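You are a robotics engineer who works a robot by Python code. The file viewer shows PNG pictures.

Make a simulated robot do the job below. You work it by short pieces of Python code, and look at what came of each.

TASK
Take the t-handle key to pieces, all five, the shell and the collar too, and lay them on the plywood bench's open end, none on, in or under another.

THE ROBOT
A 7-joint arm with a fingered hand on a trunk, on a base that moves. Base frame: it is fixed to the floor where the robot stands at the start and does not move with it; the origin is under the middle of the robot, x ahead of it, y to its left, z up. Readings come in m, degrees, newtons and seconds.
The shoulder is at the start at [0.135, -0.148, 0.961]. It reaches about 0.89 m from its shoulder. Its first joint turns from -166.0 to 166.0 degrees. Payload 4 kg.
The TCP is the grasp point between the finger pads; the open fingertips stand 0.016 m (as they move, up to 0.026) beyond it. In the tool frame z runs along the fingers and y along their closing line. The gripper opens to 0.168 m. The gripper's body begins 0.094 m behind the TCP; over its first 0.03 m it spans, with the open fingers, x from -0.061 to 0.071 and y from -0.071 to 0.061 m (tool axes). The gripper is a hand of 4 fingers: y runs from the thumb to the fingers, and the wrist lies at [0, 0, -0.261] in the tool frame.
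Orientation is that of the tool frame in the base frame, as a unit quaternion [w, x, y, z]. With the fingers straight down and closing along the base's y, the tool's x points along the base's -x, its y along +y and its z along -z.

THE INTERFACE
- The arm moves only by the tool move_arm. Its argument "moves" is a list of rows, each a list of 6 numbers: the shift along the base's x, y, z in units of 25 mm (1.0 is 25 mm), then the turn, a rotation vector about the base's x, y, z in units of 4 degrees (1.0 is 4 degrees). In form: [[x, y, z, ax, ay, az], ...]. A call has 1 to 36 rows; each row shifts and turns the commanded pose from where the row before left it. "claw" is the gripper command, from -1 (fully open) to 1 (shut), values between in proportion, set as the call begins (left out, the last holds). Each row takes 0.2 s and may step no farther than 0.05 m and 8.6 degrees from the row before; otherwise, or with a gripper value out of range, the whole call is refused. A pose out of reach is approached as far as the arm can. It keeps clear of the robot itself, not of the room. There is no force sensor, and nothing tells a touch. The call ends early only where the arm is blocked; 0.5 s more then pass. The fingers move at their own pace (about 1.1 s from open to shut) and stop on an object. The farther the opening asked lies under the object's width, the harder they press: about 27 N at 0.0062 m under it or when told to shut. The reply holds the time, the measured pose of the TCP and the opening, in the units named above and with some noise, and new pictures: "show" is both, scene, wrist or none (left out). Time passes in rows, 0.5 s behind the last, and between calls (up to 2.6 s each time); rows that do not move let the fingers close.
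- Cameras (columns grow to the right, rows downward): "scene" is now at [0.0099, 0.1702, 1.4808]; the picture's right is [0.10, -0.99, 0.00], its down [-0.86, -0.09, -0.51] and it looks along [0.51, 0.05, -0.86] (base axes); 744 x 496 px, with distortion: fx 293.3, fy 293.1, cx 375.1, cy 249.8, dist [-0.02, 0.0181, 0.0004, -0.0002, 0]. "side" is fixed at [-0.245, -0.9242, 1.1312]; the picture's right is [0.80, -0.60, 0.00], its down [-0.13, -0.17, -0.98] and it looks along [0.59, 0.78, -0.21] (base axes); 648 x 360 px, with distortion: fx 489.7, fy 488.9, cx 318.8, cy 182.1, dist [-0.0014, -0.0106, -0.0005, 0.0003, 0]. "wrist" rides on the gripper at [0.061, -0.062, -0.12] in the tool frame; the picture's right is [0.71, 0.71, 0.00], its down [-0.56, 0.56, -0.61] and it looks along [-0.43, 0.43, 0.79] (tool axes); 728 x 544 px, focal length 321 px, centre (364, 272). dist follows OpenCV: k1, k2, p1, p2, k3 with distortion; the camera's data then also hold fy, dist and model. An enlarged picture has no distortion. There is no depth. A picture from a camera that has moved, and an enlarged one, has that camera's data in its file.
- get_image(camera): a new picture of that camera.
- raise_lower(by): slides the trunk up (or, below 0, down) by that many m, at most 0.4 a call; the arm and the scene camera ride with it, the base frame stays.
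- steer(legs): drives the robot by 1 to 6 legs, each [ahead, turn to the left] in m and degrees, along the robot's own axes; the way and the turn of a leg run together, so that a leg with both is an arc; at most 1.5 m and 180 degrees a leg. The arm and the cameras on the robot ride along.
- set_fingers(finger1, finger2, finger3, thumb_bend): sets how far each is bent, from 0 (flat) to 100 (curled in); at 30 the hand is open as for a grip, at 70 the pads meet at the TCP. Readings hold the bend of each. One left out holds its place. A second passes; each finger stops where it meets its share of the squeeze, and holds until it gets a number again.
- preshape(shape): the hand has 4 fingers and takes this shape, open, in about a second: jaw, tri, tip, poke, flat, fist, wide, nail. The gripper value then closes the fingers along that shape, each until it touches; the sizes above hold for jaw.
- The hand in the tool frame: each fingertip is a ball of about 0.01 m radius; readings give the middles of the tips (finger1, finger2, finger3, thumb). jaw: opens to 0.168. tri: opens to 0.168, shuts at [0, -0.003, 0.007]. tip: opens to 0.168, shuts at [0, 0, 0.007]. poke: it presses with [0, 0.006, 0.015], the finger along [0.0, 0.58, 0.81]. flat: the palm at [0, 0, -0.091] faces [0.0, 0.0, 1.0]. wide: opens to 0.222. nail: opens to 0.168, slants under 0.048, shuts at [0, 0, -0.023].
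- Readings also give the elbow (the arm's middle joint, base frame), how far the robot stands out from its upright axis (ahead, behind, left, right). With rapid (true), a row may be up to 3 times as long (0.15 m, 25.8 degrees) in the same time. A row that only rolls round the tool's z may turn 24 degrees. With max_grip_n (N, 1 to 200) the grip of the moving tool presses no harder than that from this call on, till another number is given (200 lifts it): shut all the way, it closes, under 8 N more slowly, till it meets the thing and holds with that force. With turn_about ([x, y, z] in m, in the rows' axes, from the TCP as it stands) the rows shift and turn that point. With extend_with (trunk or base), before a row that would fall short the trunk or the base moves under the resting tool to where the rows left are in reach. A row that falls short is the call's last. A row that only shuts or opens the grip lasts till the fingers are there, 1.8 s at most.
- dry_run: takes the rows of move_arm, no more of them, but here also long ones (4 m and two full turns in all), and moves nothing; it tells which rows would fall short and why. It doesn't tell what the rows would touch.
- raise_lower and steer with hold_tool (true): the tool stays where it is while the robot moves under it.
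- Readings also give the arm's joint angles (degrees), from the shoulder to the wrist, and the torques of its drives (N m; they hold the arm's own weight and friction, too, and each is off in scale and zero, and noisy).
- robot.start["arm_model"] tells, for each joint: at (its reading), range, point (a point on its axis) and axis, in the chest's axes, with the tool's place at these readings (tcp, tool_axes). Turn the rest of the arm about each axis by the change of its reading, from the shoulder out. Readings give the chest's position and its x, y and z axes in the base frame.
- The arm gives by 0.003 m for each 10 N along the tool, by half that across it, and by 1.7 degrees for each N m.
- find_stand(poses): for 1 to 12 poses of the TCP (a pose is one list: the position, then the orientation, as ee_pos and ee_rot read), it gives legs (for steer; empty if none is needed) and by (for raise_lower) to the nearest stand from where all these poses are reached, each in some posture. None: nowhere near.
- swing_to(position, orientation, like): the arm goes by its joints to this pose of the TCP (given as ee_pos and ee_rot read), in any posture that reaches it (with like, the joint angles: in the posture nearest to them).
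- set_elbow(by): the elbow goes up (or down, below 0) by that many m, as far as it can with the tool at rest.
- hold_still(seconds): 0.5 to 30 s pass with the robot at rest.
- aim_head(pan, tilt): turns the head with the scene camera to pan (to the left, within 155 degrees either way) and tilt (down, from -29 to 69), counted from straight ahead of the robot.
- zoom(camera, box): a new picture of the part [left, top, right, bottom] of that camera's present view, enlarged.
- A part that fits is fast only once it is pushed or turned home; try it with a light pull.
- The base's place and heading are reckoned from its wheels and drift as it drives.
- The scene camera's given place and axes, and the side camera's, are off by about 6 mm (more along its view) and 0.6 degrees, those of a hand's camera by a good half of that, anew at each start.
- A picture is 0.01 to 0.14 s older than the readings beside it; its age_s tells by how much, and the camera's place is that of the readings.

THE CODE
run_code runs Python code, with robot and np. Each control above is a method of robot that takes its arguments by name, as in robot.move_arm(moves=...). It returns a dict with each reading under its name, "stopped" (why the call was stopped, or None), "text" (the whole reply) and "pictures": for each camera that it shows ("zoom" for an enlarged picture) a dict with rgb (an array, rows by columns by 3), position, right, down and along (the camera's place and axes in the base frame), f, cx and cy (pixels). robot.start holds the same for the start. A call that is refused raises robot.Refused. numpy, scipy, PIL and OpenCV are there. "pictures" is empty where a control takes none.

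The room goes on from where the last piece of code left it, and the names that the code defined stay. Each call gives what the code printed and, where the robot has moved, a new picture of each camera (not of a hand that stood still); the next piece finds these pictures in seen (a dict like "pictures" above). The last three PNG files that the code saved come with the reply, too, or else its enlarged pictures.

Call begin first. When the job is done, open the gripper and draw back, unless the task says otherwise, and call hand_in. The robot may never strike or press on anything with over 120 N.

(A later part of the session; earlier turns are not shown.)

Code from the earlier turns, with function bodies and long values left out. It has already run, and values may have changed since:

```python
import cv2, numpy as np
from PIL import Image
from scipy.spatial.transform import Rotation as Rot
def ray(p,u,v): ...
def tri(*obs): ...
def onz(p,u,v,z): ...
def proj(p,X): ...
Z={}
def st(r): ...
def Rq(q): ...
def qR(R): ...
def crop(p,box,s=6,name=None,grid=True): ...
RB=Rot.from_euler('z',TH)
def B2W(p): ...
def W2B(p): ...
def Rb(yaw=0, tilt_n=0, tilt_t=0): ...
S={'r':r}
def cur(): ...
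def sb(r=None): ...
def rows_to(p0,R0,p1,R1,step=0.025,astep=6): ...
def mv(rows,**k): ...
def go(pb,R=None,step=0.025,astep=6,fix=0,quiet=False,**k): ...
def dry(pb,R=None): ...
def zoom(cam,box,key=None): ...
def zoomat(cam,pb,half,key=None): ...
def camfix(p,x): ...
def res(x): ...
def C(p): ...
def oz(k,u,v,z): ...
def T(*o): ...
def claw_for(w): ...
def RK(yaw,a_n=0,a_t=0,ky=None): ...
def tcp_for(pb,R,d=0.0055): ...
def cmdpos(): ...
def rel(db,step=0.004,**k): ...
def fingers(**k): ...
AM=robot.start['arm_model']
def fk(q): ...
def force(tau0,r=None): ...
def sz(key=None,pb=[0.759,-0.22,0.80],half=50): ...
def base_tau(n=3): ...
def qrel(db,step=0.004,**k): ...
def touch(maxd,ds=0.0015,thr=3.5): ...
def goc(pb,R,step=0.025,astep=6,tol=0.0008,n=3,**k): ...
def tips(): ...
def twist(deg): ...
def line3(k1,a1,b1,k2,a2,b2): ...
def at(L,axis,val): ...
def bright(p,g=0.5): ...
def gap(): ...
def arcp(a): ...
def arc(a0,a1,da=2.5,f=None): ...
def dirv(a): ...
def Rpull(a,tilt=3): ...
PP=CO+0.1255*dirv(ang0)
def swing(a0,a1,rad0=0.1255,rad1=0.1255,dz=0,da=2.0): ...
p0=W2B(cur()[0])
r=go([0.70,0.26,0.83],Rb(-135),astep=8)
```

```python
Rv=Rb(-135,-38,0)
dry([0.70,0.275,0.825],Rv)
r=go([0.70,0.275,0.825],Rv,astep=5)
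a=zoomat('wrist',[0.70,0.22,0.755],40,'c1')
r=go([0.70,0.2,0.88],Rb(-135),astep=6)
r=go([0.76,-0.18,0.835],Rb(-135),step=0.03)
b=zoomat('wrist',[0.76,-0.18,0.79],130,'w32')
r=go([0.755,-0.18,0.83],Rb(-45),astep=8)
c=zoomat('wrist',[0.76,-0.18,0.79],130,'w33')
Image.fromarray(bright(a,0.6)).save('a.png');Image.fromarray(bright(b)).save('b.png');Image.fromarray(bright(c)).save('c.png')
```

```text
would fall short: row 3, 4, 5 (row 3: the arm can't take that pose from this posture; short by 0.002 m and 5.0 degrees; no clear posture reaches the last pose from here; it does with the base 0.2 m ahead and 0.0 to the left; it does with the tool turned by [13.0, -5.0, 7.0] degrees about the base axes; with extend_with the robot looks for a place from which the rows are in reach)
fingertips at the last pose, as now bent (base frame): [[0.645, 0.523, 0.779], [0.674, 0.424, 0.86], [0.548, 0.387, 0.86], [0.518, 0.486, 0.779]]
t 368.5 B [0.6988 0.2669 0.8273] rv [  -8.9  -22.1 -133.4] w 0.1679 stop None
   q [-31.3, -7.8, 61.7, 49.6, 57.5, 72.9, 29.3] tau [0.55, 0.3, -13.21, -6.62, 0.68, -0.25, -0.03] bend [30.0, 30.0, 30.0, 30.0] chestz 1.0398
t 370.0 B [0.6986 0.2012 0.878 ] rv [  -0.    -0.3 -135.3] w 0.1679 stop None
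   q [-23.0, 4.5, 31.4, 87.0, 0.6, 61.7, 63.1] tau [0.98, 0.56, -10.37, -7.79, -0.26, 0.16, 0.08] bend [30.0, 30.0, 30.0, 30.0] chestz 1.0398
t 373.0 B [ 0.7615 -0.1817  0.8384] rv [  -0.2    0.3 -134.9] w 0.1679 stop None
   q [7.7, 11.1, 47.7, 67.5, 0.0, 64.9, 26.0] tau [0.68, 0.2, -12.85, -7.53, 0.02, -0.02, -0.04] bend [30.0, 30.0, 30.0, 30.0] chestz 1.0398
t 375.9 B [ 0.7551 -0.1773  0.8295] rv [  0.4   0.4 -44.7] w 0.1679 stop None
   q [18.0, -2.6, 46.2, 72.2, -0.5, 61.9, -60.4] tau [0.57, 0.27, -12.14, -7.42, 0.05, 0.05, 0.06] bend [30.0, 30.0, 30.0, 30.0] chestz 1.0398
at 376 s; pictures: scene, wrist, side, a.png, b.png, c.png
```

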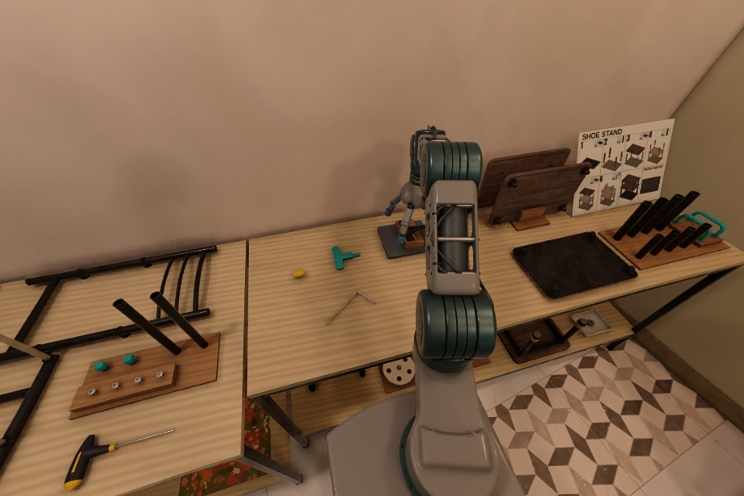

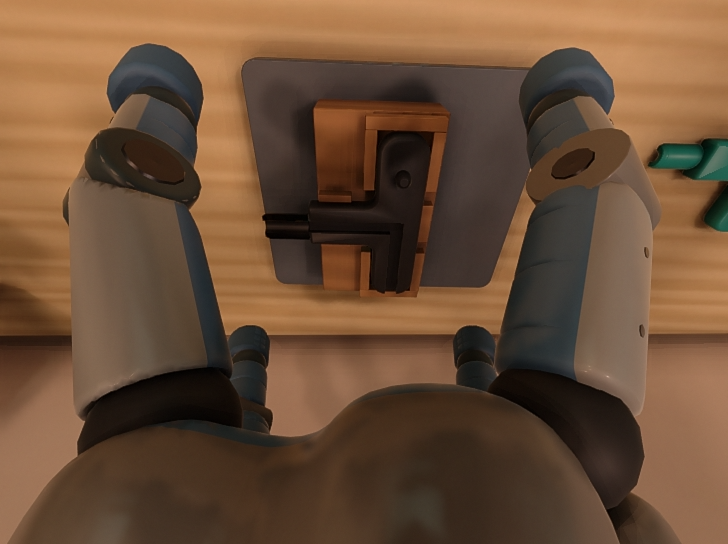

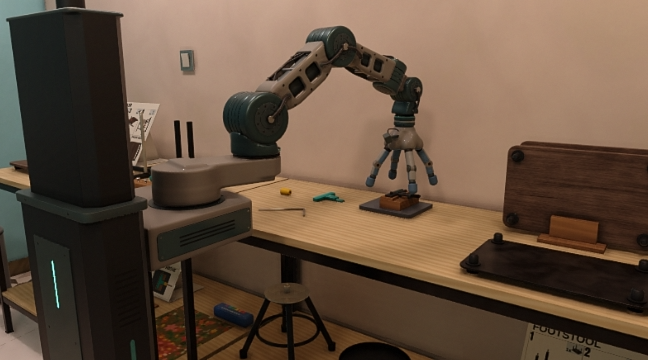

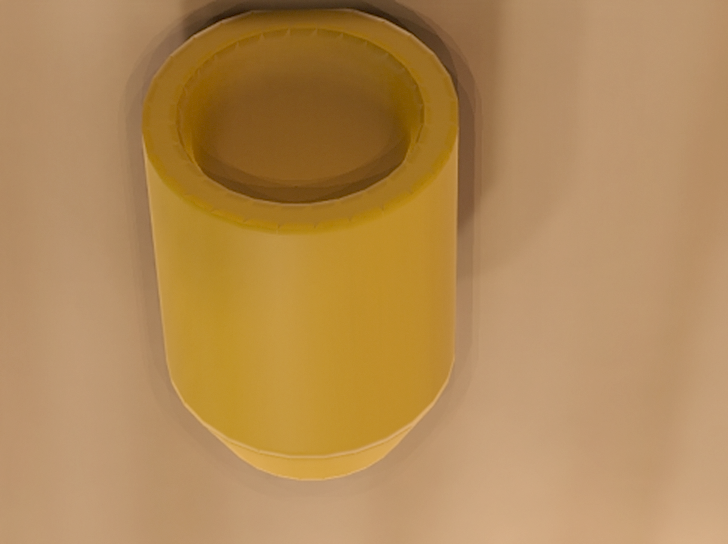

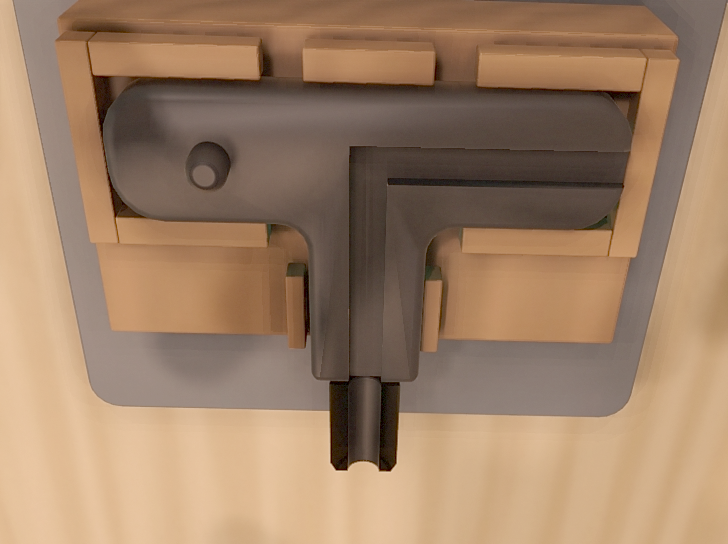

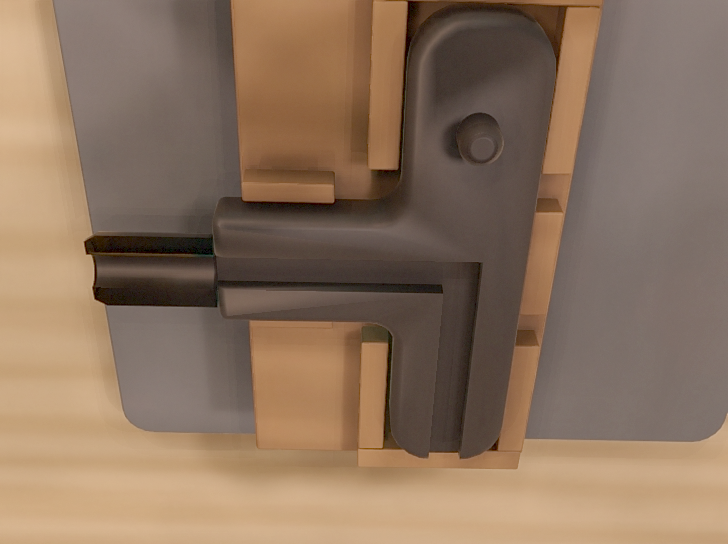

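```python
r=go([0.75,-0.1,0.87],Rb(-45),step=0.03)
r=go([0.735,0.088,0.85],Rb(-45),step=0.03)
r=goc([0.735,0.088,0.80],Rb(-45),step=0.015,tol=0.0015,claw=claw_for(0.08),max_grip_n=12)
zoomat('wrist',[0.735,0.08,0.75],150,'w34')
Z['w34full']=robot.get_image(camera='wrist')['pictures']['wrist']
for name,Rq_,p in [('a',Rot.from_rotvec(np.radians(-60)*np.array([0.8,-0.6,0]))*Rb(-45),[0.52,-0.25,1.0]),('b',Rot.from_rotvec(np.radians(-75)*np.array([0.95,-0.3,0]))*Rb(-45),[0.60,-0.25,1.02])]:
    print(name,Rq_.apply([0,0,1]));dry(p,Rq_)
```

```text
t 376.9 B [ 0.7485 -0.099   0.8706] rv [ -0.2  -0.7 -45.3] w 0.1679 stop None
   q [12.8, -5.2, 36.4, 80.6, 1.0, 62.5, -53.1] tau [0.78, 0.14, -11.27, -7.86, -0.18, 0.18, 0.04] bend [30.0, 30.0, 30.0, 30.0] chestz 1.0397
t 378.7 B [0.7337 0.0879 0.8504] rv [  0.    0.  -44.9] w 0.1679 stop None
   q [-0.7, -10.4, 35.7, 86.1, 0.0, 58.2, -34.0] tau [0.92, 0.46, -11.18, -6.91, -0.21, -0.04, 0.03] bend [30.0, 30.0, 30.0, 30.0] chestz 1.0398
t 379.9 B [0.7364 0.0876 0.7999] rv [  0.1   0.5 -44.8] w 0.0958 stop None
   q [-0.5, -10.2, 41.9, 86.6, -0.5, 51.9, -34.1] tau [0.77, 0.22, -11.71, -6.64, -0.05, -0.05, 0.04] bend [47.0, 47.0, 47.0, 48.0] chestz 1.0398
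a [-0.5196 -0.6928 -0.5   ]
would fall short: row 8, 9, 10, 11, 12 (row 8: joint 6 at its end (1 is at the shoulder); short by 0.005 m and 1.0 degrees; no clear posture reaches the last pose from here; it does with the base 0.2 m ahead and 0.0 to the left; it does with the tool turned by [25.0, -16.0, -4.0] degrees about the base axes; with extend_with the robot looks for a place from which the rows are in reach)
fingertips at the last pose, as now bent (base frame): [[0.523, -0.073, 1.002], [0.575, -0.076, 0.952], [0.608, -0.128, 0.99], [0.556, -0.125, 1.039]]
b [-0.2905 -0.9199 -0.2636]
would fall short: row 5, 6, 7, 8, 9, 10, 11 (row 5: joint 5 at its end (1 is at the shoulder); short by 0.039 m and 7.0 degrees; no clear posture reaches the last pose from here; it does with the base 0.3 m ahead and 0.0 to the left; it does with the tool turned by [14.0, -11.0, 24.0] degrees about the base axes; with extend_with the robot looks for a place from which the rows are in reach)
fingertips at the last pose, as now bent (base frame): [[0.598, -0.063, 1.007], [0.659, -0.071, 0.969], [0.692, -0.098, 1.027], [0.631, -0.09, 1.065]]
at 380 s; pictures: scene, wrist, side, 633_zoom.png
```

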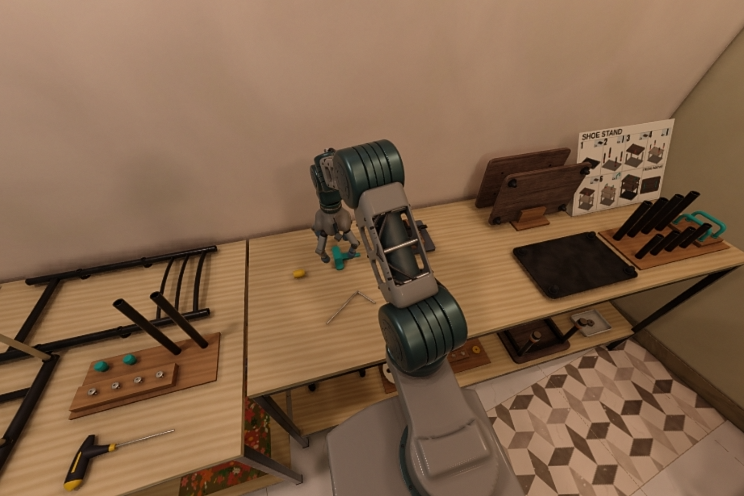

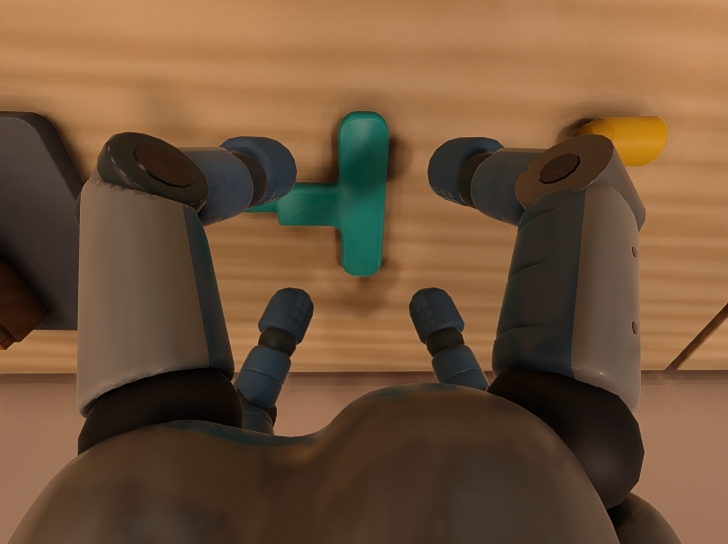

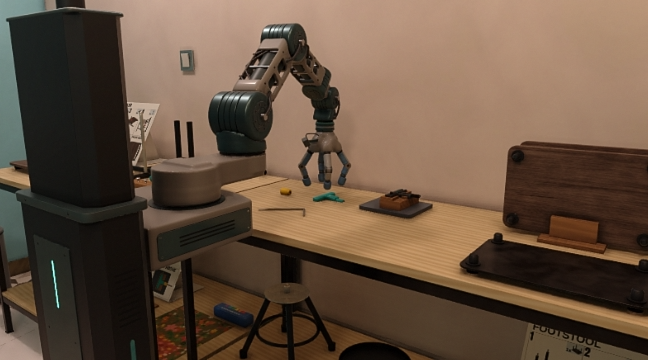

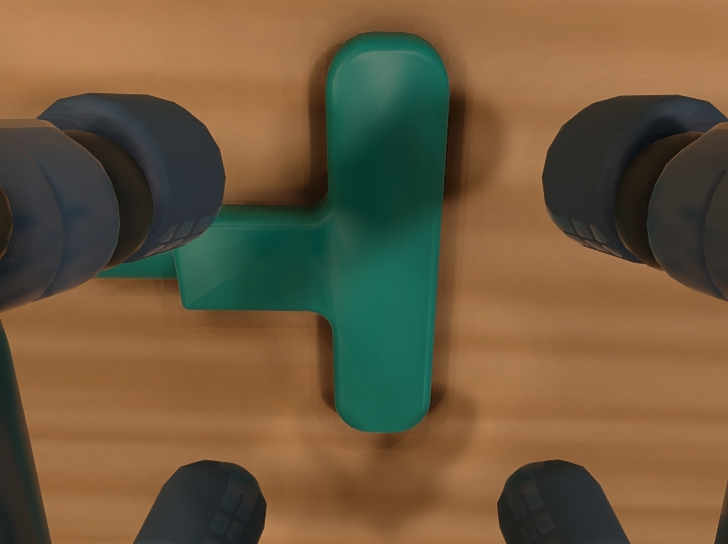

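```python
a=zoomat('side',[0.731,-0.158,0.793],14,'pp')
p=robot.get_image(camera='side')['pictures']['side']
b=zoom('side',[482,227,516,246])
c=zoomat('side',[0.76,-0.18,0.785],32,'pq')
d=zoomat('side',[0.70,0.2,0.755],14)
Image.fromarray(np.vstack([np.hstack([bright(a),bright(b)]),np.hstack([bright(c),bright(d,0.7)])])).save('a.png')
```

```text
at 380 s; pictures: a.png
```

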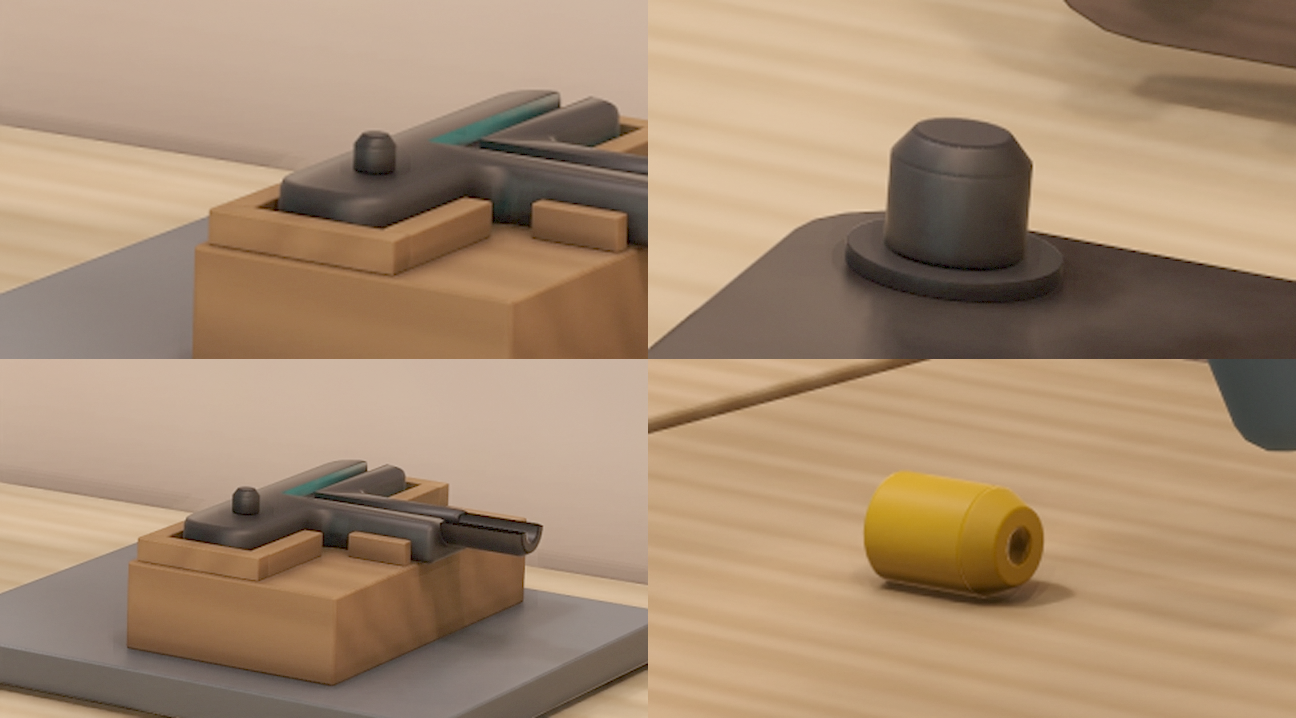

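```python
def fk2(q):
    P=np.array(AM['point'],float);A=np.array(AM['axis'],float);tcp=np.array(AM['tcp'],float);M=np.array(AM['tool_axes'],float)
    for i in range(7):
        R=Rot.from_rotvec(A[i]/np.linalg.norm(A[i])*np.radians(q[i]-AM['at'][i])).as_matrix()
        tcp=P[i]+R@(tcp-P[i]);M=M@R.T
        P[i+1:]=P[i]+(P[i+1:]-P[i])@R.T;A[i+1:]=A[i+1:]@R.T
    o=W2B(S['r']['chest position'])
    return P+o,tcp+o,M   # rows of M: tool x,y,z in bench axes
print(fk2(S['r']['joint angles'])[1:],W2B(cur()[0]))
from scipy.optimize import minimize
SIDE=W2B([-0.245,-0.9242,1.1312]);print(SIDE)
lo=np.array(AM['range'])[:,0]+6;hi=np.array(AM['range'])[:,1]-6
def cost(q6,tgt):
    q=np.r_[q6,0];P,tcp,M=fk2(q);d=SIDE-tcp;d/=np.linalg.norm(d)
    return -M[2]@d+20*np.sum((tcp-tgt)**2)+50*max(0,0.93-P[5][2])**2+50*max(0,P[5][0]-0.78)**2
rng=np.random.default_rng(0);out=[]
for tgt in [np.array([0.55,-0.2,0.87]),np.array([0.5,-0.25,0.92])]:
  for i in range(8):
    q0=np.array([rng.uniform(-40,60),rng.uniform(-60,40),35,85,rng.choice([-70,70]),rng.uniform(50,100)])
    s=minimize(cost,q0,args=(tgt,),bounds=list(zip(lo[:6],hi[:6])),method='SLSQP',options=dict(eps=1e-3,ftol=1e-9,maxiter=300))
    P,tcp,M=fk2(np.r_[s.x,0]);d=SIDE-tcp;d/=np.linalg.norm(d);out.append((s.fun,s.x.round(0),tcp.round(3),M[2].round(2),round(M[2]@d,2),P[5].round(2)))
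for o in sorted(out,key=lambda o:o[0]): print(o)
```

```text
(array([0.736 , 0.0861, 0.8002]), array([[-0.7095,  0.7047,  0.0085],
       [ 0.7047,  0.7095, -0.0028],
       [-0.008 ,  0.004 , -1.    ]])) [0.7364 0.0876 0.7999]
[-0.4931 -0.8192  1.1312]
(np.float64(-0.7623979655575416), array([  6., -18.,  49., 123.,  78.,  47.]), array([ 0.451, -0.237,  0.9  ]), array([-0.56, -0.79, -0.24]), np.float64(0.82), array([ 0.6 , -0.03,  0.96]))
(np.float64(-0.7623979648538528), array([  6., -18.,  49., 123.,  78.,  47.]), array([ 0.451, -0.237,  0.9  ]), array([-0.56, -0.79, -0.24]), np.float64(0.82), array([ 0.6 , -0.03,  0.96]))
(np.float64(-0.7623979647399369), array([  6., -18.,  49., 123.,  78.,  47.]), array([ 0.451, -0.237,  0.9  ]), array([-0.56, -0.79, -0.24]), np.float64(0.82), array([ 0.6 , -0.03,  0.96]))
(np.float64(-0.7623979646274206), array([  6., -18.,  49., 123.,  78.,  47.]), array([ 0.451, -0.237,  0.9  ]), array([-0.56, -0.79, -0.24]), np.float64(0.82), array([ 0.6 , -0.03,  0.96]))
(np.float64(-0.762397964457598), array([  6., -18.,  49., 123.,  78.,  47.]), array([ 0.451, -0.237,  0.9  ]), array([-0.56, -0.79, -0.24]), np.float64(0.82), array([ 0.6 , -0.03,  0.96]))
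(np.float64(-0.7150935833859313), array([ -2., -11.,  57., 108.,  78.,  49.]), array([ 0.502, -0.194,  0.859]), array([-0.52, -0.79, -0.33]), np.float64(0.76), array([0.64, 0.01, 0.94]))
(np.float64(-0.7150935832557465), array([ -2., -11.,  57., 108.,  78.,  49.]), array([ 0.502, -0.194,  0.859]), array([-0.52, -0.79, -0.33]), np.float64(0.76), array([0.64, 0.01, 0.94]))
(np.float64(-0.7150935826572293), array([ -2., -11.,  57., 108.,  78.,  49.]), array([ 0.502, -0.194,  0.859]), array([-0.52, -0.79, -0.33]), np.float64(0.76), array([0.64, 0.01, 0.94]))
(np.float64(-0.7150935826351239), array([ -2., -11.,  57., 108.,  78.,  49.]), array([ 0.502, -0.194,  0.859]), array([-0.52, -0.79, -0.33]), np.float64(0.76), array([0.64, 0.01, 0.94]))
(np.float64(-0.7150874491634709), array([ -2., -12.,  57., 108.,  78.,  49.]), array([ 0.502, -0.194,  0.859]), array([-0.52, -0.79, -0.33]), np.float64(0.77), array([0.64, 0.01, 0.94]))
(np.float64(-0.5254623698089925), array([ 43., -34.,  57.,  72., -46., 109.]), array([ 0.514, -0.164,  0.861]), array([-0.8 , -0.11, -0.59]), np.float64(0.58), array([ 0.72, -0.14,  1.02]))
(np.float64(-0.5254623696028363), array([ 43., -34.,  57.,  72., -46., 109.]), array([ 0.514, -0.164,  0.861]), array([-0.8 , -0.11, -0.59]), np.float64(0.58), array([ 0.72, -0.14,  1.02]))
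(np.float64(-0.5254623693422918), array([ 43., -34.,  57.,  72., -46., 109.]), array([ 0.514, -0.164,  0.861]), array([-0.8 , -0.11, -0.59]), np.float64(0.58), array([ 0.72, -0.14,  1.02]))
(np.float64(-0.48554039958389217), array([ 54., -39.,  46.,  80., -50., 109.]), array([ 0.473, -0.209,  0.904]), array([-0.77, -0.05, -0.64]), np.float64(0.54), array([ 0.67, -0.19,  1.07]))
(np.float64(-0.48554039954440764), array([ 54., -39.,  46.,  80., -50., 109.]), array([ 0.473, -0.209,  0.904]), array([-0.77, -0.05, -0.64]), np.float64(0.54), array([ 0.67, -0.19,  1.07]))
(np.float64(-0.4855403994492974), array([ 54., -39.,  46.,  80., -50., 109.]), array([ 0.473, -0.209,  0.904]), array([-0.77, -0.05, -0.64]), np.float64(0.54), array([ 0.67, -0.19,  1.07]))
at 380 s; pictures: none, as the robot has not moved
```

```python
r=robot.hold_still(seconds=0.5);S['r']=r;sb();print(r['shape'],tips())
for n,u,v in [('front',328,130),('back',447,130),('front',334,390),('back',432,390),('near',388,40),('far',383,431),('neck near',260,222),('neck far',260,310)]: print(n,oz('w34',u,v,0.752))
def poseq(q):
    P,tcp,M=fk2(q);return tcp,RB*Rot.from_matrix(M.T)
for q7 in [-90,-45,0,45]:
    pv,Rv=poseq([-2,-11,55,107,73,49,q7])
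    print(q7,pv,'cam',pv+W2B(Rv.apply([0.061,-0.062,-0.12])),'angle from now',np.degrees((Rv*cur()[1].inv()).magnitude()).round(0))
```

```text
t 380.8 B [0.7362 0.0876 0.8   ] rv [ -0.1   0.4 -44.8] w 0.0788 stop None
   q [-0.5, -10.3, 41.8, 86.7, -0.5, 51.9, -34.1] tau [0.59, 0.1, -11.44, -6.83, -0.12, 0.11, -0.01] bend [51.0, 52.0, 52.0, 51.0] chestz 1.0398
jaw [[0.7026 0.1208 0.7939]
 [0.7702 0.1213 0.7938]
 [0.7696 0.0538 0.7937]
 [0.7015 0.0522 0.793 ]]
front [0.7023 0.074  0.752 ]
back [0.7022 0.0989 0.752 ]
front [0.7689 0.0729 0.752 ]
back [0.7689 0.0985 0.752 ]
near [0.6849 0.0864 0.752 ]
far [0.7825 0.0857 0.752 ]
neck near [0.7226 0.0579 0.752 ]
neck far [0.7451 0.0558 0.752 ]
-90 [ 0.5162 -0.1854  0.8418] cam [ 0.5115 -0.0827  0.9485] angle from now 66.0
-45 [ 0.5162 -0.1854  0.8418] cam [ 0.5033 -0.0469  0.8929] angle from now 72.0
0 [ 0.5162 -0.1854  0.8418] cam [ 0.5379 -0.0389  0.8366] angle from now 99.0
45 [ 0.5162 -0.1854  0.8417] cam [ 0.595  -0.0633  0.8125] angle from now 133.0
at 381 s; pictures: scene, wrist, side
```

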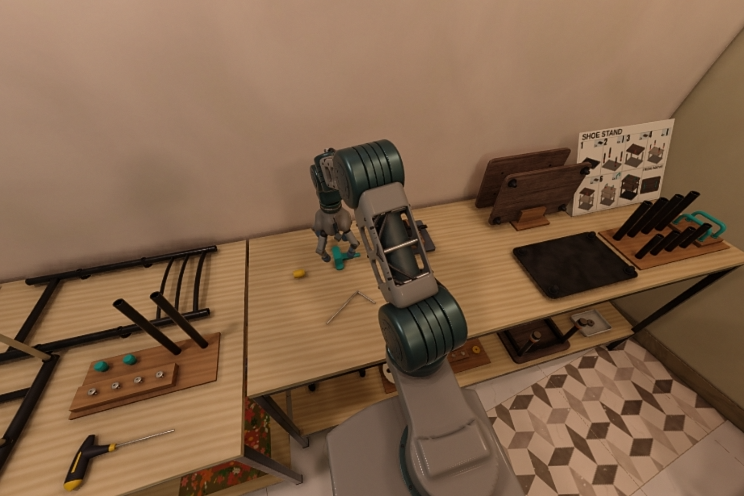

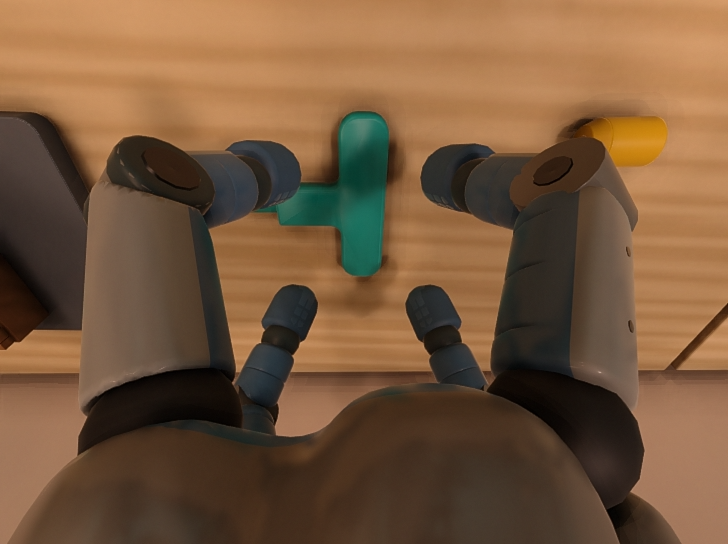

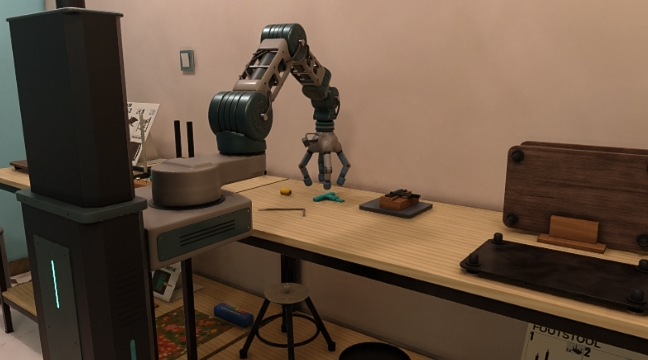

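```python
Rg=Rb(-45.5)
r=goc([0.734,0.0853,0.768],Rg,step=0.008)
r=goc([0.734,0.0853,0.7588],Rg,step=0.003,tol=0.001,n=2)
r=mv([[0]*6]*4,claw=1,max_grip_n=10);sb();print(tips())
r=mv([[0]*6]*2,claw=1,max_grip_n=20)
rel([0,0,0.015],step=0.003);print(tips())
zoomat('side',[0.735,0.08,0.765],35)
pv,Rv=poseq([-2,-11,55,107,73,49,-65])
dry(pv,Rv)
```

```text
t 383.9 B [0.7353 0.0853 0.7674] rv [  0.1  -0.  -45.2] w 0.0797 stop None
   q [-0.5, -10.4, 45.1, 88.2, -0.1, 46.7, -33.8] tau [1.24, -0.23, -11.4, -7.0, -0.06, 0.2, 0.0] bend [51.0, 51.0, 51.0, 51.0] chestz 1.0398
t 385.9 B [0.732  0.0862 0.7589] rv [  0.1   0.1 -45.3] w 0.0797 stop None
   q [-0.6, -10.4, 46.3, 88.3, -0.1, 45.5, -33.7] tau [1.07, 0.04, -11.67, -6.65, -0.1, -0.02, -0.04] bend [51.0, 51.0, 51.0, 51.0] chestz 1.0398
t 388.3 B [0.732  0.0862 0.7589] rv [  0.1   0.1 -45.3] w 0.0382 stop None
   q [-0.5, -10.4, 46.3, 88.3, -0.1, 45.5, -33.7] tau [1.06, 0.27, -11.76, -6.7, -0.15, 0.1, 0.03] bend [60.0, 62.0, 60.0, 62.0] chestz 1.0398
[[0.7101 0.1078 0.7537]
 [0.7515 0.1051 0.7531]
 [0.7524 0.0646 0.7528]
 [0.7137 0.0674 0.7531]]
t 390.2 B [0.734  0.0847 0.775 ] rv [  0.1   0.1 -45.3] w 0.039 stop None
   q [-0.5, -10.4, 44.3, 88.4, -0.1, 47.4, -33.7] tau [0.91, 0.28, -11.58, -6.62, -0.05, 0.11, 0.03] bend [60.0, 62.0, 61.0, 62.0] chestz 1.0398
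[[0.7135 0.1055 0.7693]
 [0.7535 0.1036 0.7692]
 [0.7546 0.0643 0.7697]
 [0.7162 0.067  0.7695]]
every row is in reach
fingertips at the last pose, as now bent (base frame): [[0.521, -0.025, 0.826], [0.559, -0.032, 0.815], [0.569, -0.05, 0.849], [0.532, -0.044, 0.858]]
at 390 s; pictures: scene, wrist, side, 659_zoom.png
```

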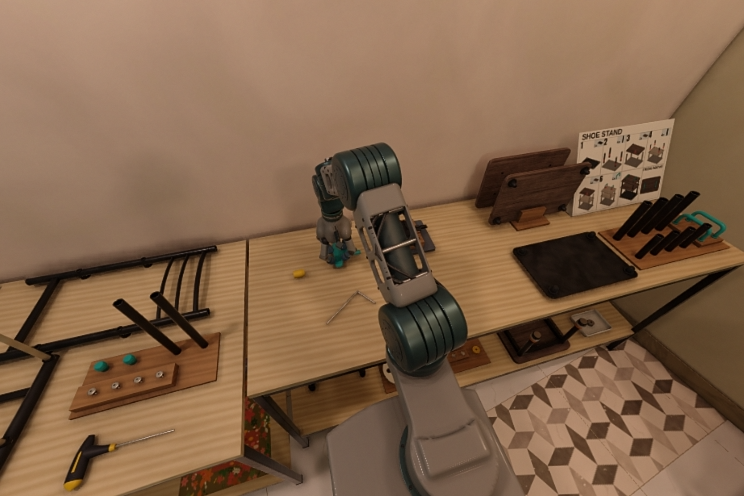

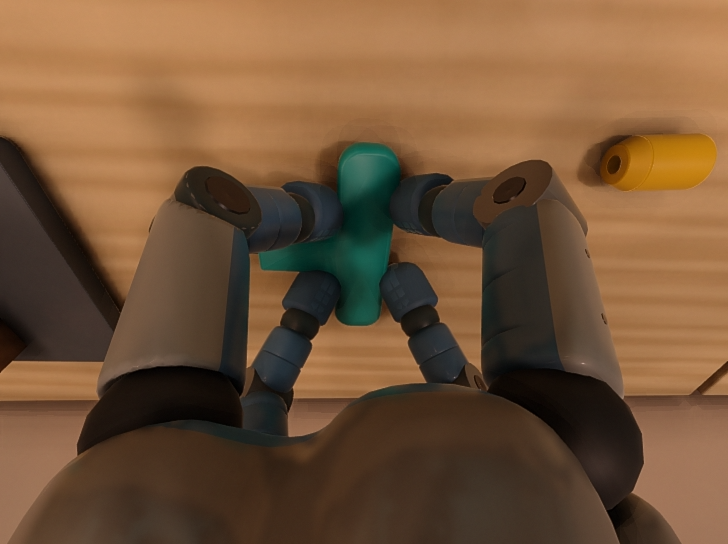

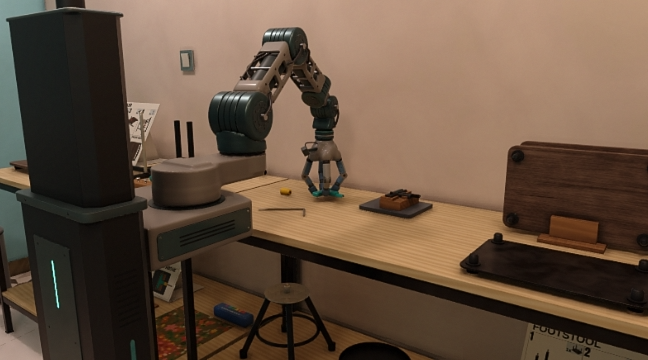

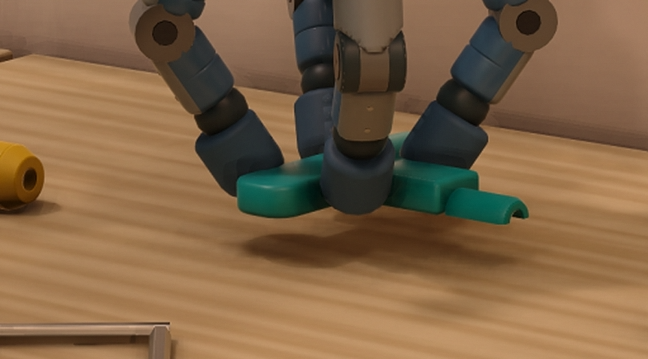

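```python
rel([0,0,-0.0152],step=0.003)
r=mv([[0]*6]*3,claw=claw_for(0.065));sb()
print(touch(0.004,ds=0.001,thr=2.0))
rel([0,0,0.0006])
r=mv([[0]*6]*4,claw=1,max_grip_n=10);sb();print(tips())
r=mv([[0]*6]*2,claw=1,max_grip_n=20)
rel([0,0,0.016],step=0.003);print(tips())
zoomat('side',[0.735,0.08,0.765],35)
```

```text
t 391.8 B [0.7341 0.0867 0.7581] rv [  0.1   0.1 -45.3] w 0.0389 stop None
   q [-0.6, -10.4, 46.4, 88.1, -0.1, 45.5, -33.7] tau [0.68, 0.29, -11.86, -6.41, -0.05, 0.07, 0.03] bend [60.0, 62.0, 61.0, 62.0] chestz 1.0398
t 393.5 B [0.7342 0.0867 0.7583] rv [  0.1   0.1 -45.3] w 0.0669 stop None
   q [-0.6, -10.4, 46.4, 88.1, -0.1, 45.5, -33.7] tau [0.59, 0.1, -11.57, -6.3, -0.14, 0.09, 0.04] bend [55.0, 54.0, 55.0, 54.0] chestz 1.0398
   z 0.7581 F [-1.5  0.2 -1. ]
   z 0.7578 F [ 0.2  0.4 -4.9]
True
t 395.3 B [0.734  0.0867 0.7578] rv [ -0.   -0.1 -45.3] w 0.0669 stop None
   q [-0.6, -10.5, 46.4, 88.3, 0.2, 45.3, -33.7] tau [0.64, -0.13, -10.74, -5.41, -0.43, 0.02, 0.01] bend [55.0, 54.0, 55.0, 54.0] chestz 1.0398
t 396.6 B [0.7338 0.0868 0.7585] rv [ -0.   -0.1 -45.4] w 0.0378 stop None
   q [-0.6, -10.5, 46.3, 88.2, 0.2, 45.4, -33.8] tau [0.25, 0.06, -9.67, -5.15, -0.74, 0.1, 0.05] bend [59.0, 60.0, 59.0, 62.0] chestz 1.0398
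[[0.7122 0.11   0.7516]
 [0.7554 0.1072 0.7512]
 [0.7563 0.0643 0.7521]
 [0.7135 0.0667 0.7515]]
t 398.9 B [0.7331 0.086  0.775 ] rv [  0.    0.  -45.3] w 0.0405 stop None
   q [-0.5, -10.4, 44.1, 88.7, -0.1, 47.2, -33.7] tau [1.11, 0.14, -11.63, -6.64, 0.01, 0.24, -0.01] bend [61.0, 62.0, 61.0, 61.0] chestz 1.0398
[[0.7128 0.1062 0.7688]
 [0.7526 0.1051 0.7702]
 [0.7538 0.0651 0.7687]
 [0.7146 0.0687 0.7703]]
at 399 s; pictures: scene, wrist, side, 673_zoom.png
```

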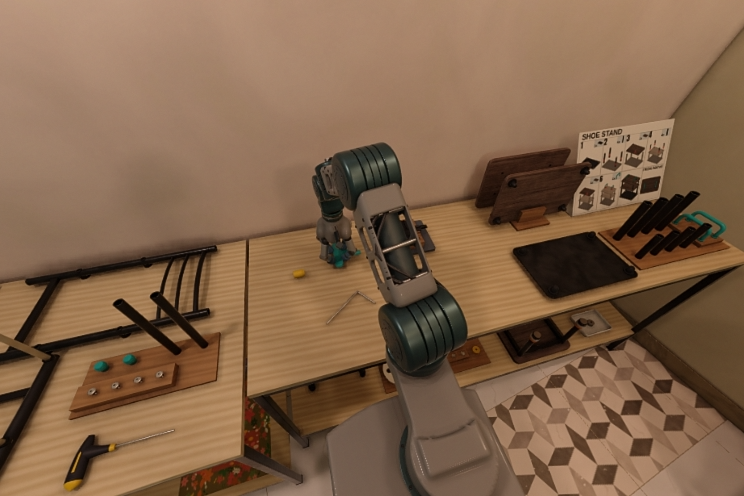

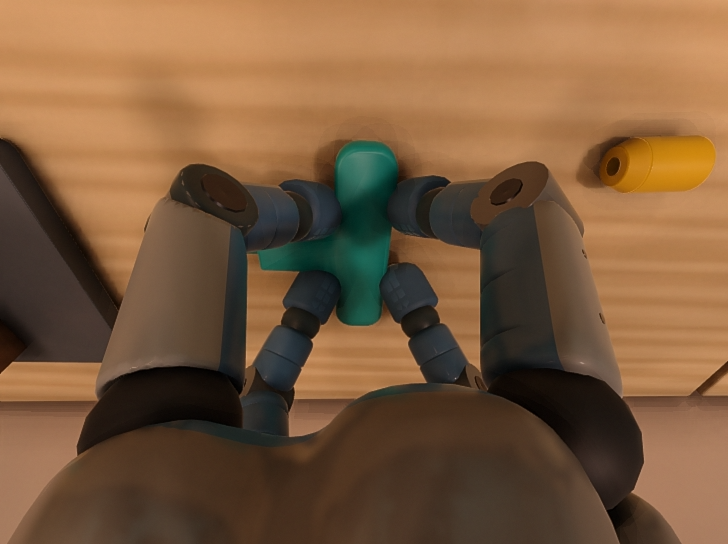

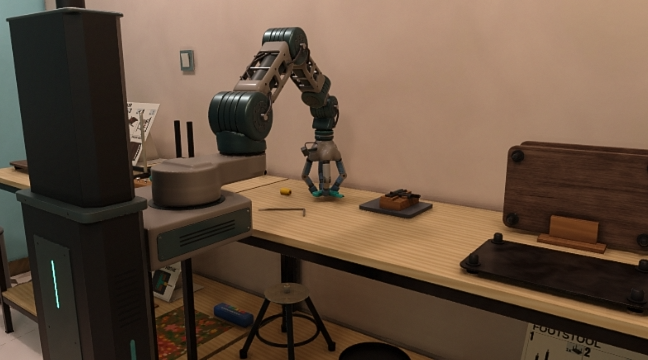

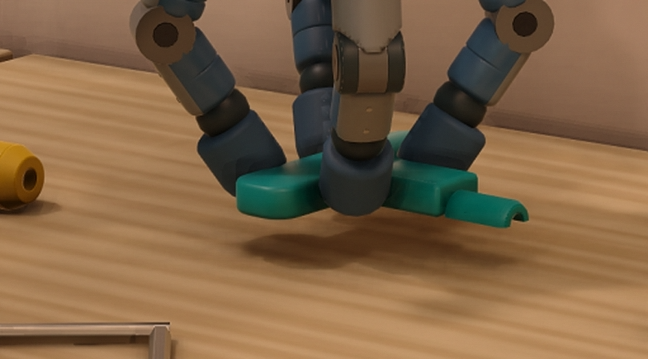

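```python
rel([-0.03,0,0.045],step=0.01)
dry(pv,Rv)
r=go(pv,Rv,step=0.015,astep=3);print(r['fingertips'])
a=zoomat('side',W2B(cur()[0])+[0,0,0.01],55,'tu')
Image.fromarray(cv2.resize(bright(a,0.6),None,fx=2,fy=2,interpolation=cv2.INTER_CUBIC)).save('a.png')
```

```text
t 400.6 B [0.7041 0.0857 0.8176] rv [  0.    0.  -45.3] w 0.0407 stop None
   q [-0.1, -11.8, 33.5, 97.4, -0.1, 49.1, -32.8] tau [0.42, 0.39, -10.88, -7.18, -0.19, 0.19, 0.07] bend [61.0, 62.0, 61.0, 61.0] chestz 1.0397
every row is in reach
fingertips at the last pose, as now bent (base frame): [[0.521, -0.027, 0.829], [0.559, -0.032, 0.818], [0.569, -0.052, 0.851], [0.532, -0.045, 0.862]]
t 405.7 B [ 0.5171 -0.1855  0.8444] rv [-67.8   5.2 -51.5] w 0.0402 stop None
   q [2.8, -18.0, 54.6, 106.9, 73.5, 51.2, -64.7] tau [0.4, 0.13, -9.23, -2.48, 2.82, 0.08, -0.04] bend [61.0, 62.0, 61.0, 61.0] chestz 1.0398
[[0.0286, 0.0, 0.0057], [0.0006, 0.0257, 0.0065], [-0.0294, 0.0, 0.0063], [0.0007, -0.0253, 0.0047]]
at 406 s; pictures: scene, wrist, side, a.png
```

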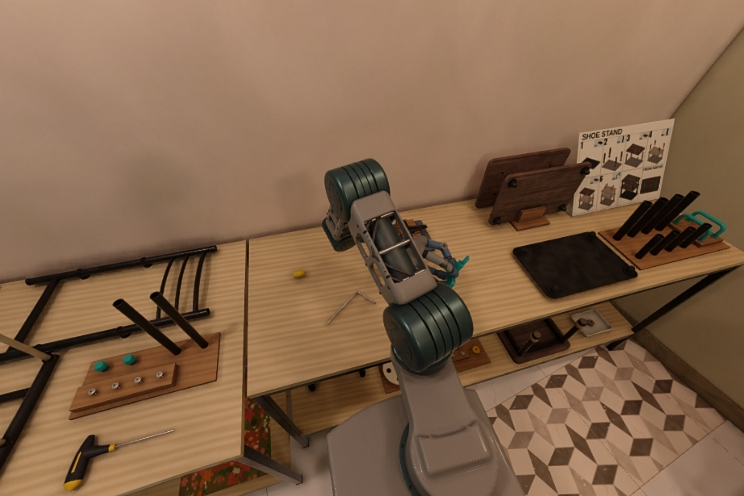

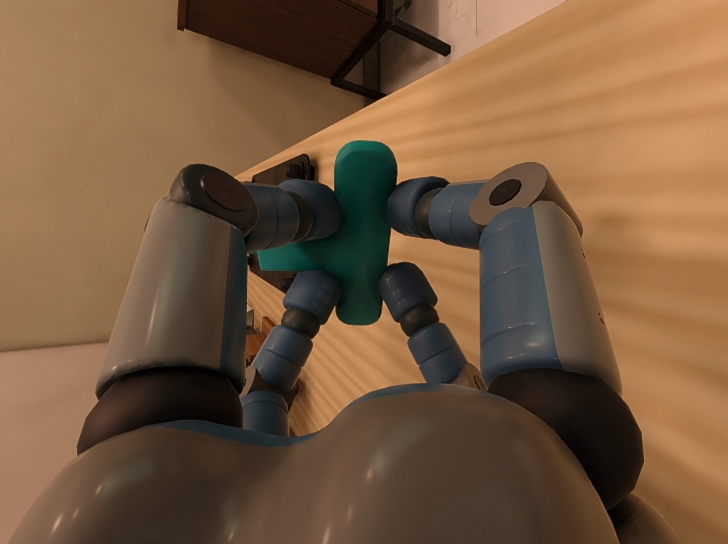

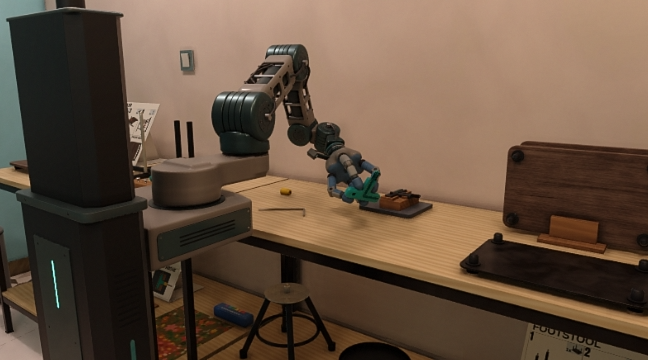

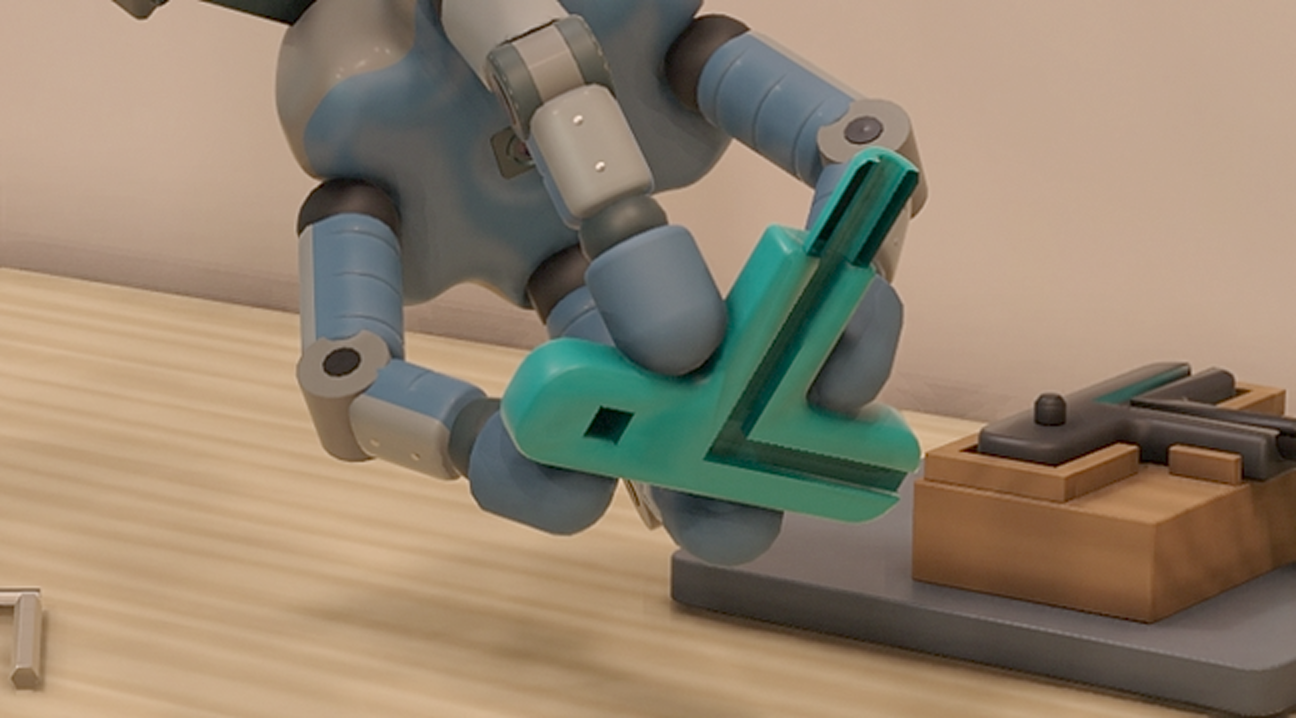

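```python
r=go([0.70,0.085,0.82],Rg,step=0.015,astep=3)
r=goc([0.735,0.075,0.767],Rg,step=0.01,tol=0.002)
print(touch(0.012,thr=2.5))
rel([0,0,0.003])
r=mv([[0]*6]*3,claw=claw_for(0.052))
r=mv([[0]*6]*3,claw=claw_for(0.08));sb()
rel([0,0,0.05],step=0.01)
r=mv([[0]*6]*2,claw=-1,max_grip_n=200)
r=go([0.70,0.14,0.83],Rb(-45),astep=8)
r=go([0.70,0.165,0.80],Rb(45),astep=8)
a=zoomat('wrist',[0.70,0.2,0.755],40,'c2')
Image.fromarray(bright(a,0.6)).save('a.png')
```

```text
t 410.8 B [0.6996 0.0843 0.8172] rv [  0.2  -0.  -45.5] w 0.0392 stop None
   q [-0.8, -10.7, 32.2, 99.3, -0.1, 48.1, -32.9] tau [0.77, 0.42, -10.19, -6.95, -0.24, 0.08, -0.01] bend [61.0, 62.0, 61.0, 61.0] chestz 1.0398
t 412.7 B [0.7336 0.076  0.7672] rv [  0.4   0.1 -45.5] w 0.0392 stop None
   q [-0.5, -9.2, 44.5, 89.4, -0.2, 45.9, -34.7] tau [0.9, 0.3, -11.91, -6.28, -0.01, -0.05, 0.05] bend [61.0, 62.0, 61.0, 61.0] chestz 1.0398
   z 0.7670 F [-0.  -0.2  0.2]
   z 0.7650 F [ 0. -0. -0.]
   z 0.7630 F [ 0.2 -0.3 -0.4]
   z 0.7615 F [ 0.1  0.1 -0.2]
   z 0.7613 F [ 0.  -0.2 -0.4]
   z 0.7582 F [-0.1 -0.2  0.3]
   z 0.7569 F [-0.  -0.2  0.2]
   z 0.7566 F [-0.1  0.2 -2.2]
False
t 420.4 B [0.7341 0.0768 0.7588] rv [ -0.   -0.1 -45.5] w 0.0393 stop None
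   q [-0.5, -9.1, 45.8, 88.9, -0.1, 45.1, -34.8] tau [0.67, 0.27, -11.64, -6.68, -0.08, -0.06, 0.02] bend [61.0, 62.0, 61.0, 61.0] chestz 1.0397
t 423.2 B [0.7342 0.0768 0.7589] rv [  0.1  -0.1 -45.5] w 0.0791 stop None
   q [-0.5, -9.1, 45.8, 88.9, -0.1, 45.1, -34.8] tau [0.65, 0.39, -11.76, -6.42, -0.08, 0.08, 0.02] bend [51.0, 51.0, 51.0, 51.0] chestz 1.0398
t 424.7 B [0.7342 0.076  0.8092] rv [  0.1  -0.1 -45.5] w 0.0791 stop None
   q [-0.5, -9.1, 39.4, 88.8, -0.1, 51.6, -34.8] tau [0.7, 0.22, -10.98, -7.08, -0.18, 0.13, 0.07] bend [51.0, 51.0, 51.0, 51.0] chestz 1.0398
t 427.3 B [0.6992 0.1386 0.8295] rv [  0.    0.  -45.1] w 0.1673 stop None
   q [-5.3, -11.9, 33.1, 94.9, -0.1, 52.0, -27.8] tau [0.75, 0.62, -10.34, -7.11, -0.22, 0.17, 0.08] bend [30.0, 30.0, 29.0, 29.0] chestz 1.0398
t 430.0 B [0.7008 0.1636 0.799 ] rv [-0.1  0.1 45.4] w 0.1673 stop None
   q [2.9, -26.4, 39.9, 90.1, 0.3, 50.1, -112.2] tau [0.81, 0.29, -11.52, -6.62, -0.17, -0.12, 0.07] bend [30.0, 30.0, 29.0, 29.0] chestz 1.0398
at 430 s; pictures: scene, wrist, side, a.png
```

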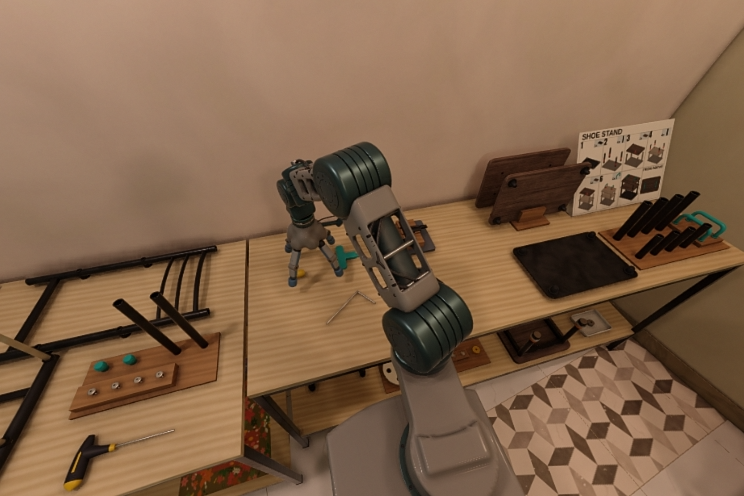

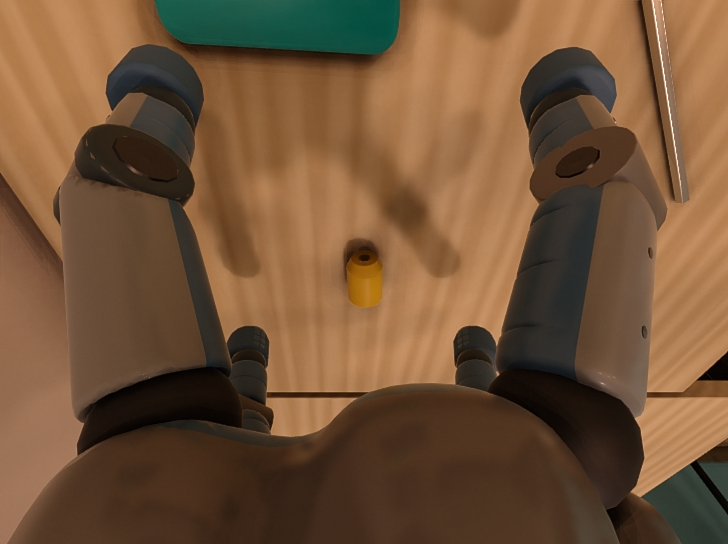

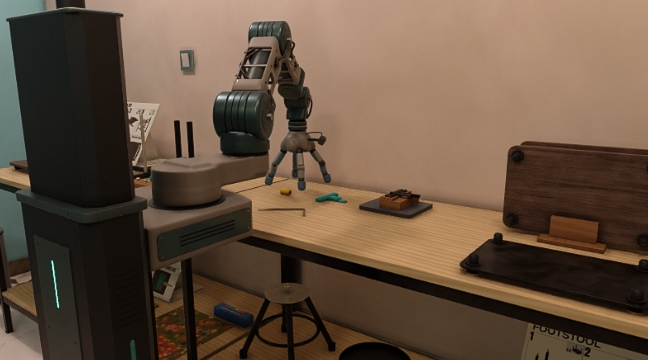

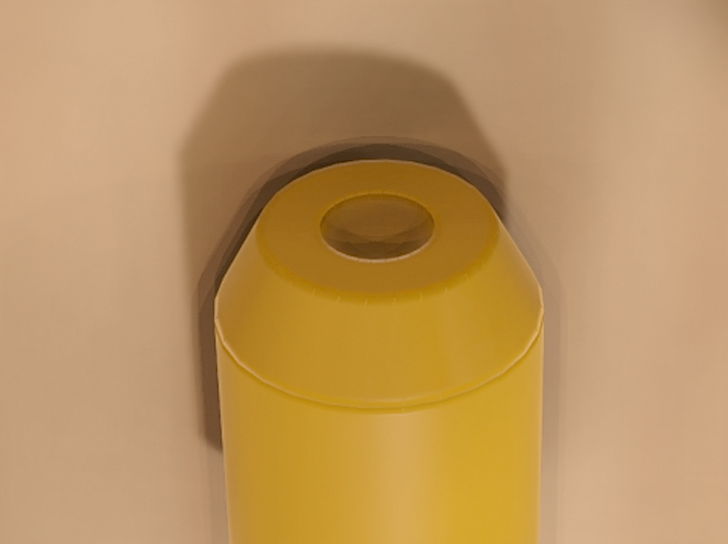

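```python
co=oz('w29',292,345,0.7455);lt=oz('w29',602,110,0.7455);stp=oz('w29',174,206,0.7455)
print(co,lt,stp,np.linalg.norm(co-lt),np.linalg.norm(co-stp))
aL=np.degrees(np.arctan2(*(lt-co)[[1,0]]));aS=np.degrees(np.arctan2(*(stp-co)[[1,0]]));print(aL,aS)
# camera azimuth from the TCP is yaw+225 deg
r=go([0.66,0.12,0.83],Rb(-10),astep=8)
ims=[]
for az,off in [(aL+180,0.0),(aL+180,-0.07),(aL,0.0),(aL+240,0.0)]:
    yaw=((az-225+180+45)%360)-180-45
    if yaw<-200: yaw+=360
    p=co+off*dirv(az)+[0,0,0.035]
    print(az,yaw,p)
```

```text
[0.5906 0.0519 0.7455] [0.5083 0.1579 0.7455] [0.5368 0.0126 0.7455] 0.134203138873239 0.06665323666253681
127.8386480093563 -143.85648973469281
t 431.8 B [0.6594 0.123  0.8295] rv [ -0.1  -0.5 -10.1] w 0.1673 stop None
   q [1.4, -20.8, 25.7, 107.2, 0.2, 46.6, -60.6] tau [1.06, -0.07, -8.85, -6.43, 0.07, 0.03, -0.05] bend [30.0, 30.0, 29.0, 29.0] chestz 1.0398
307.8386480093563 82.83864800935629 [0.5906 0.0519 0.7805]
307.8386480093563 82.83864800935629 [0.5477 0.1072 0.7805]
127.8386480093563 -97.1613519906437 [0.5906 0.0519 0.7805]
367.8386480093563 142.8386480093563 [0.5906 0.0519 0.7805]
at 432 s; pictures: scene, wrist, side
```

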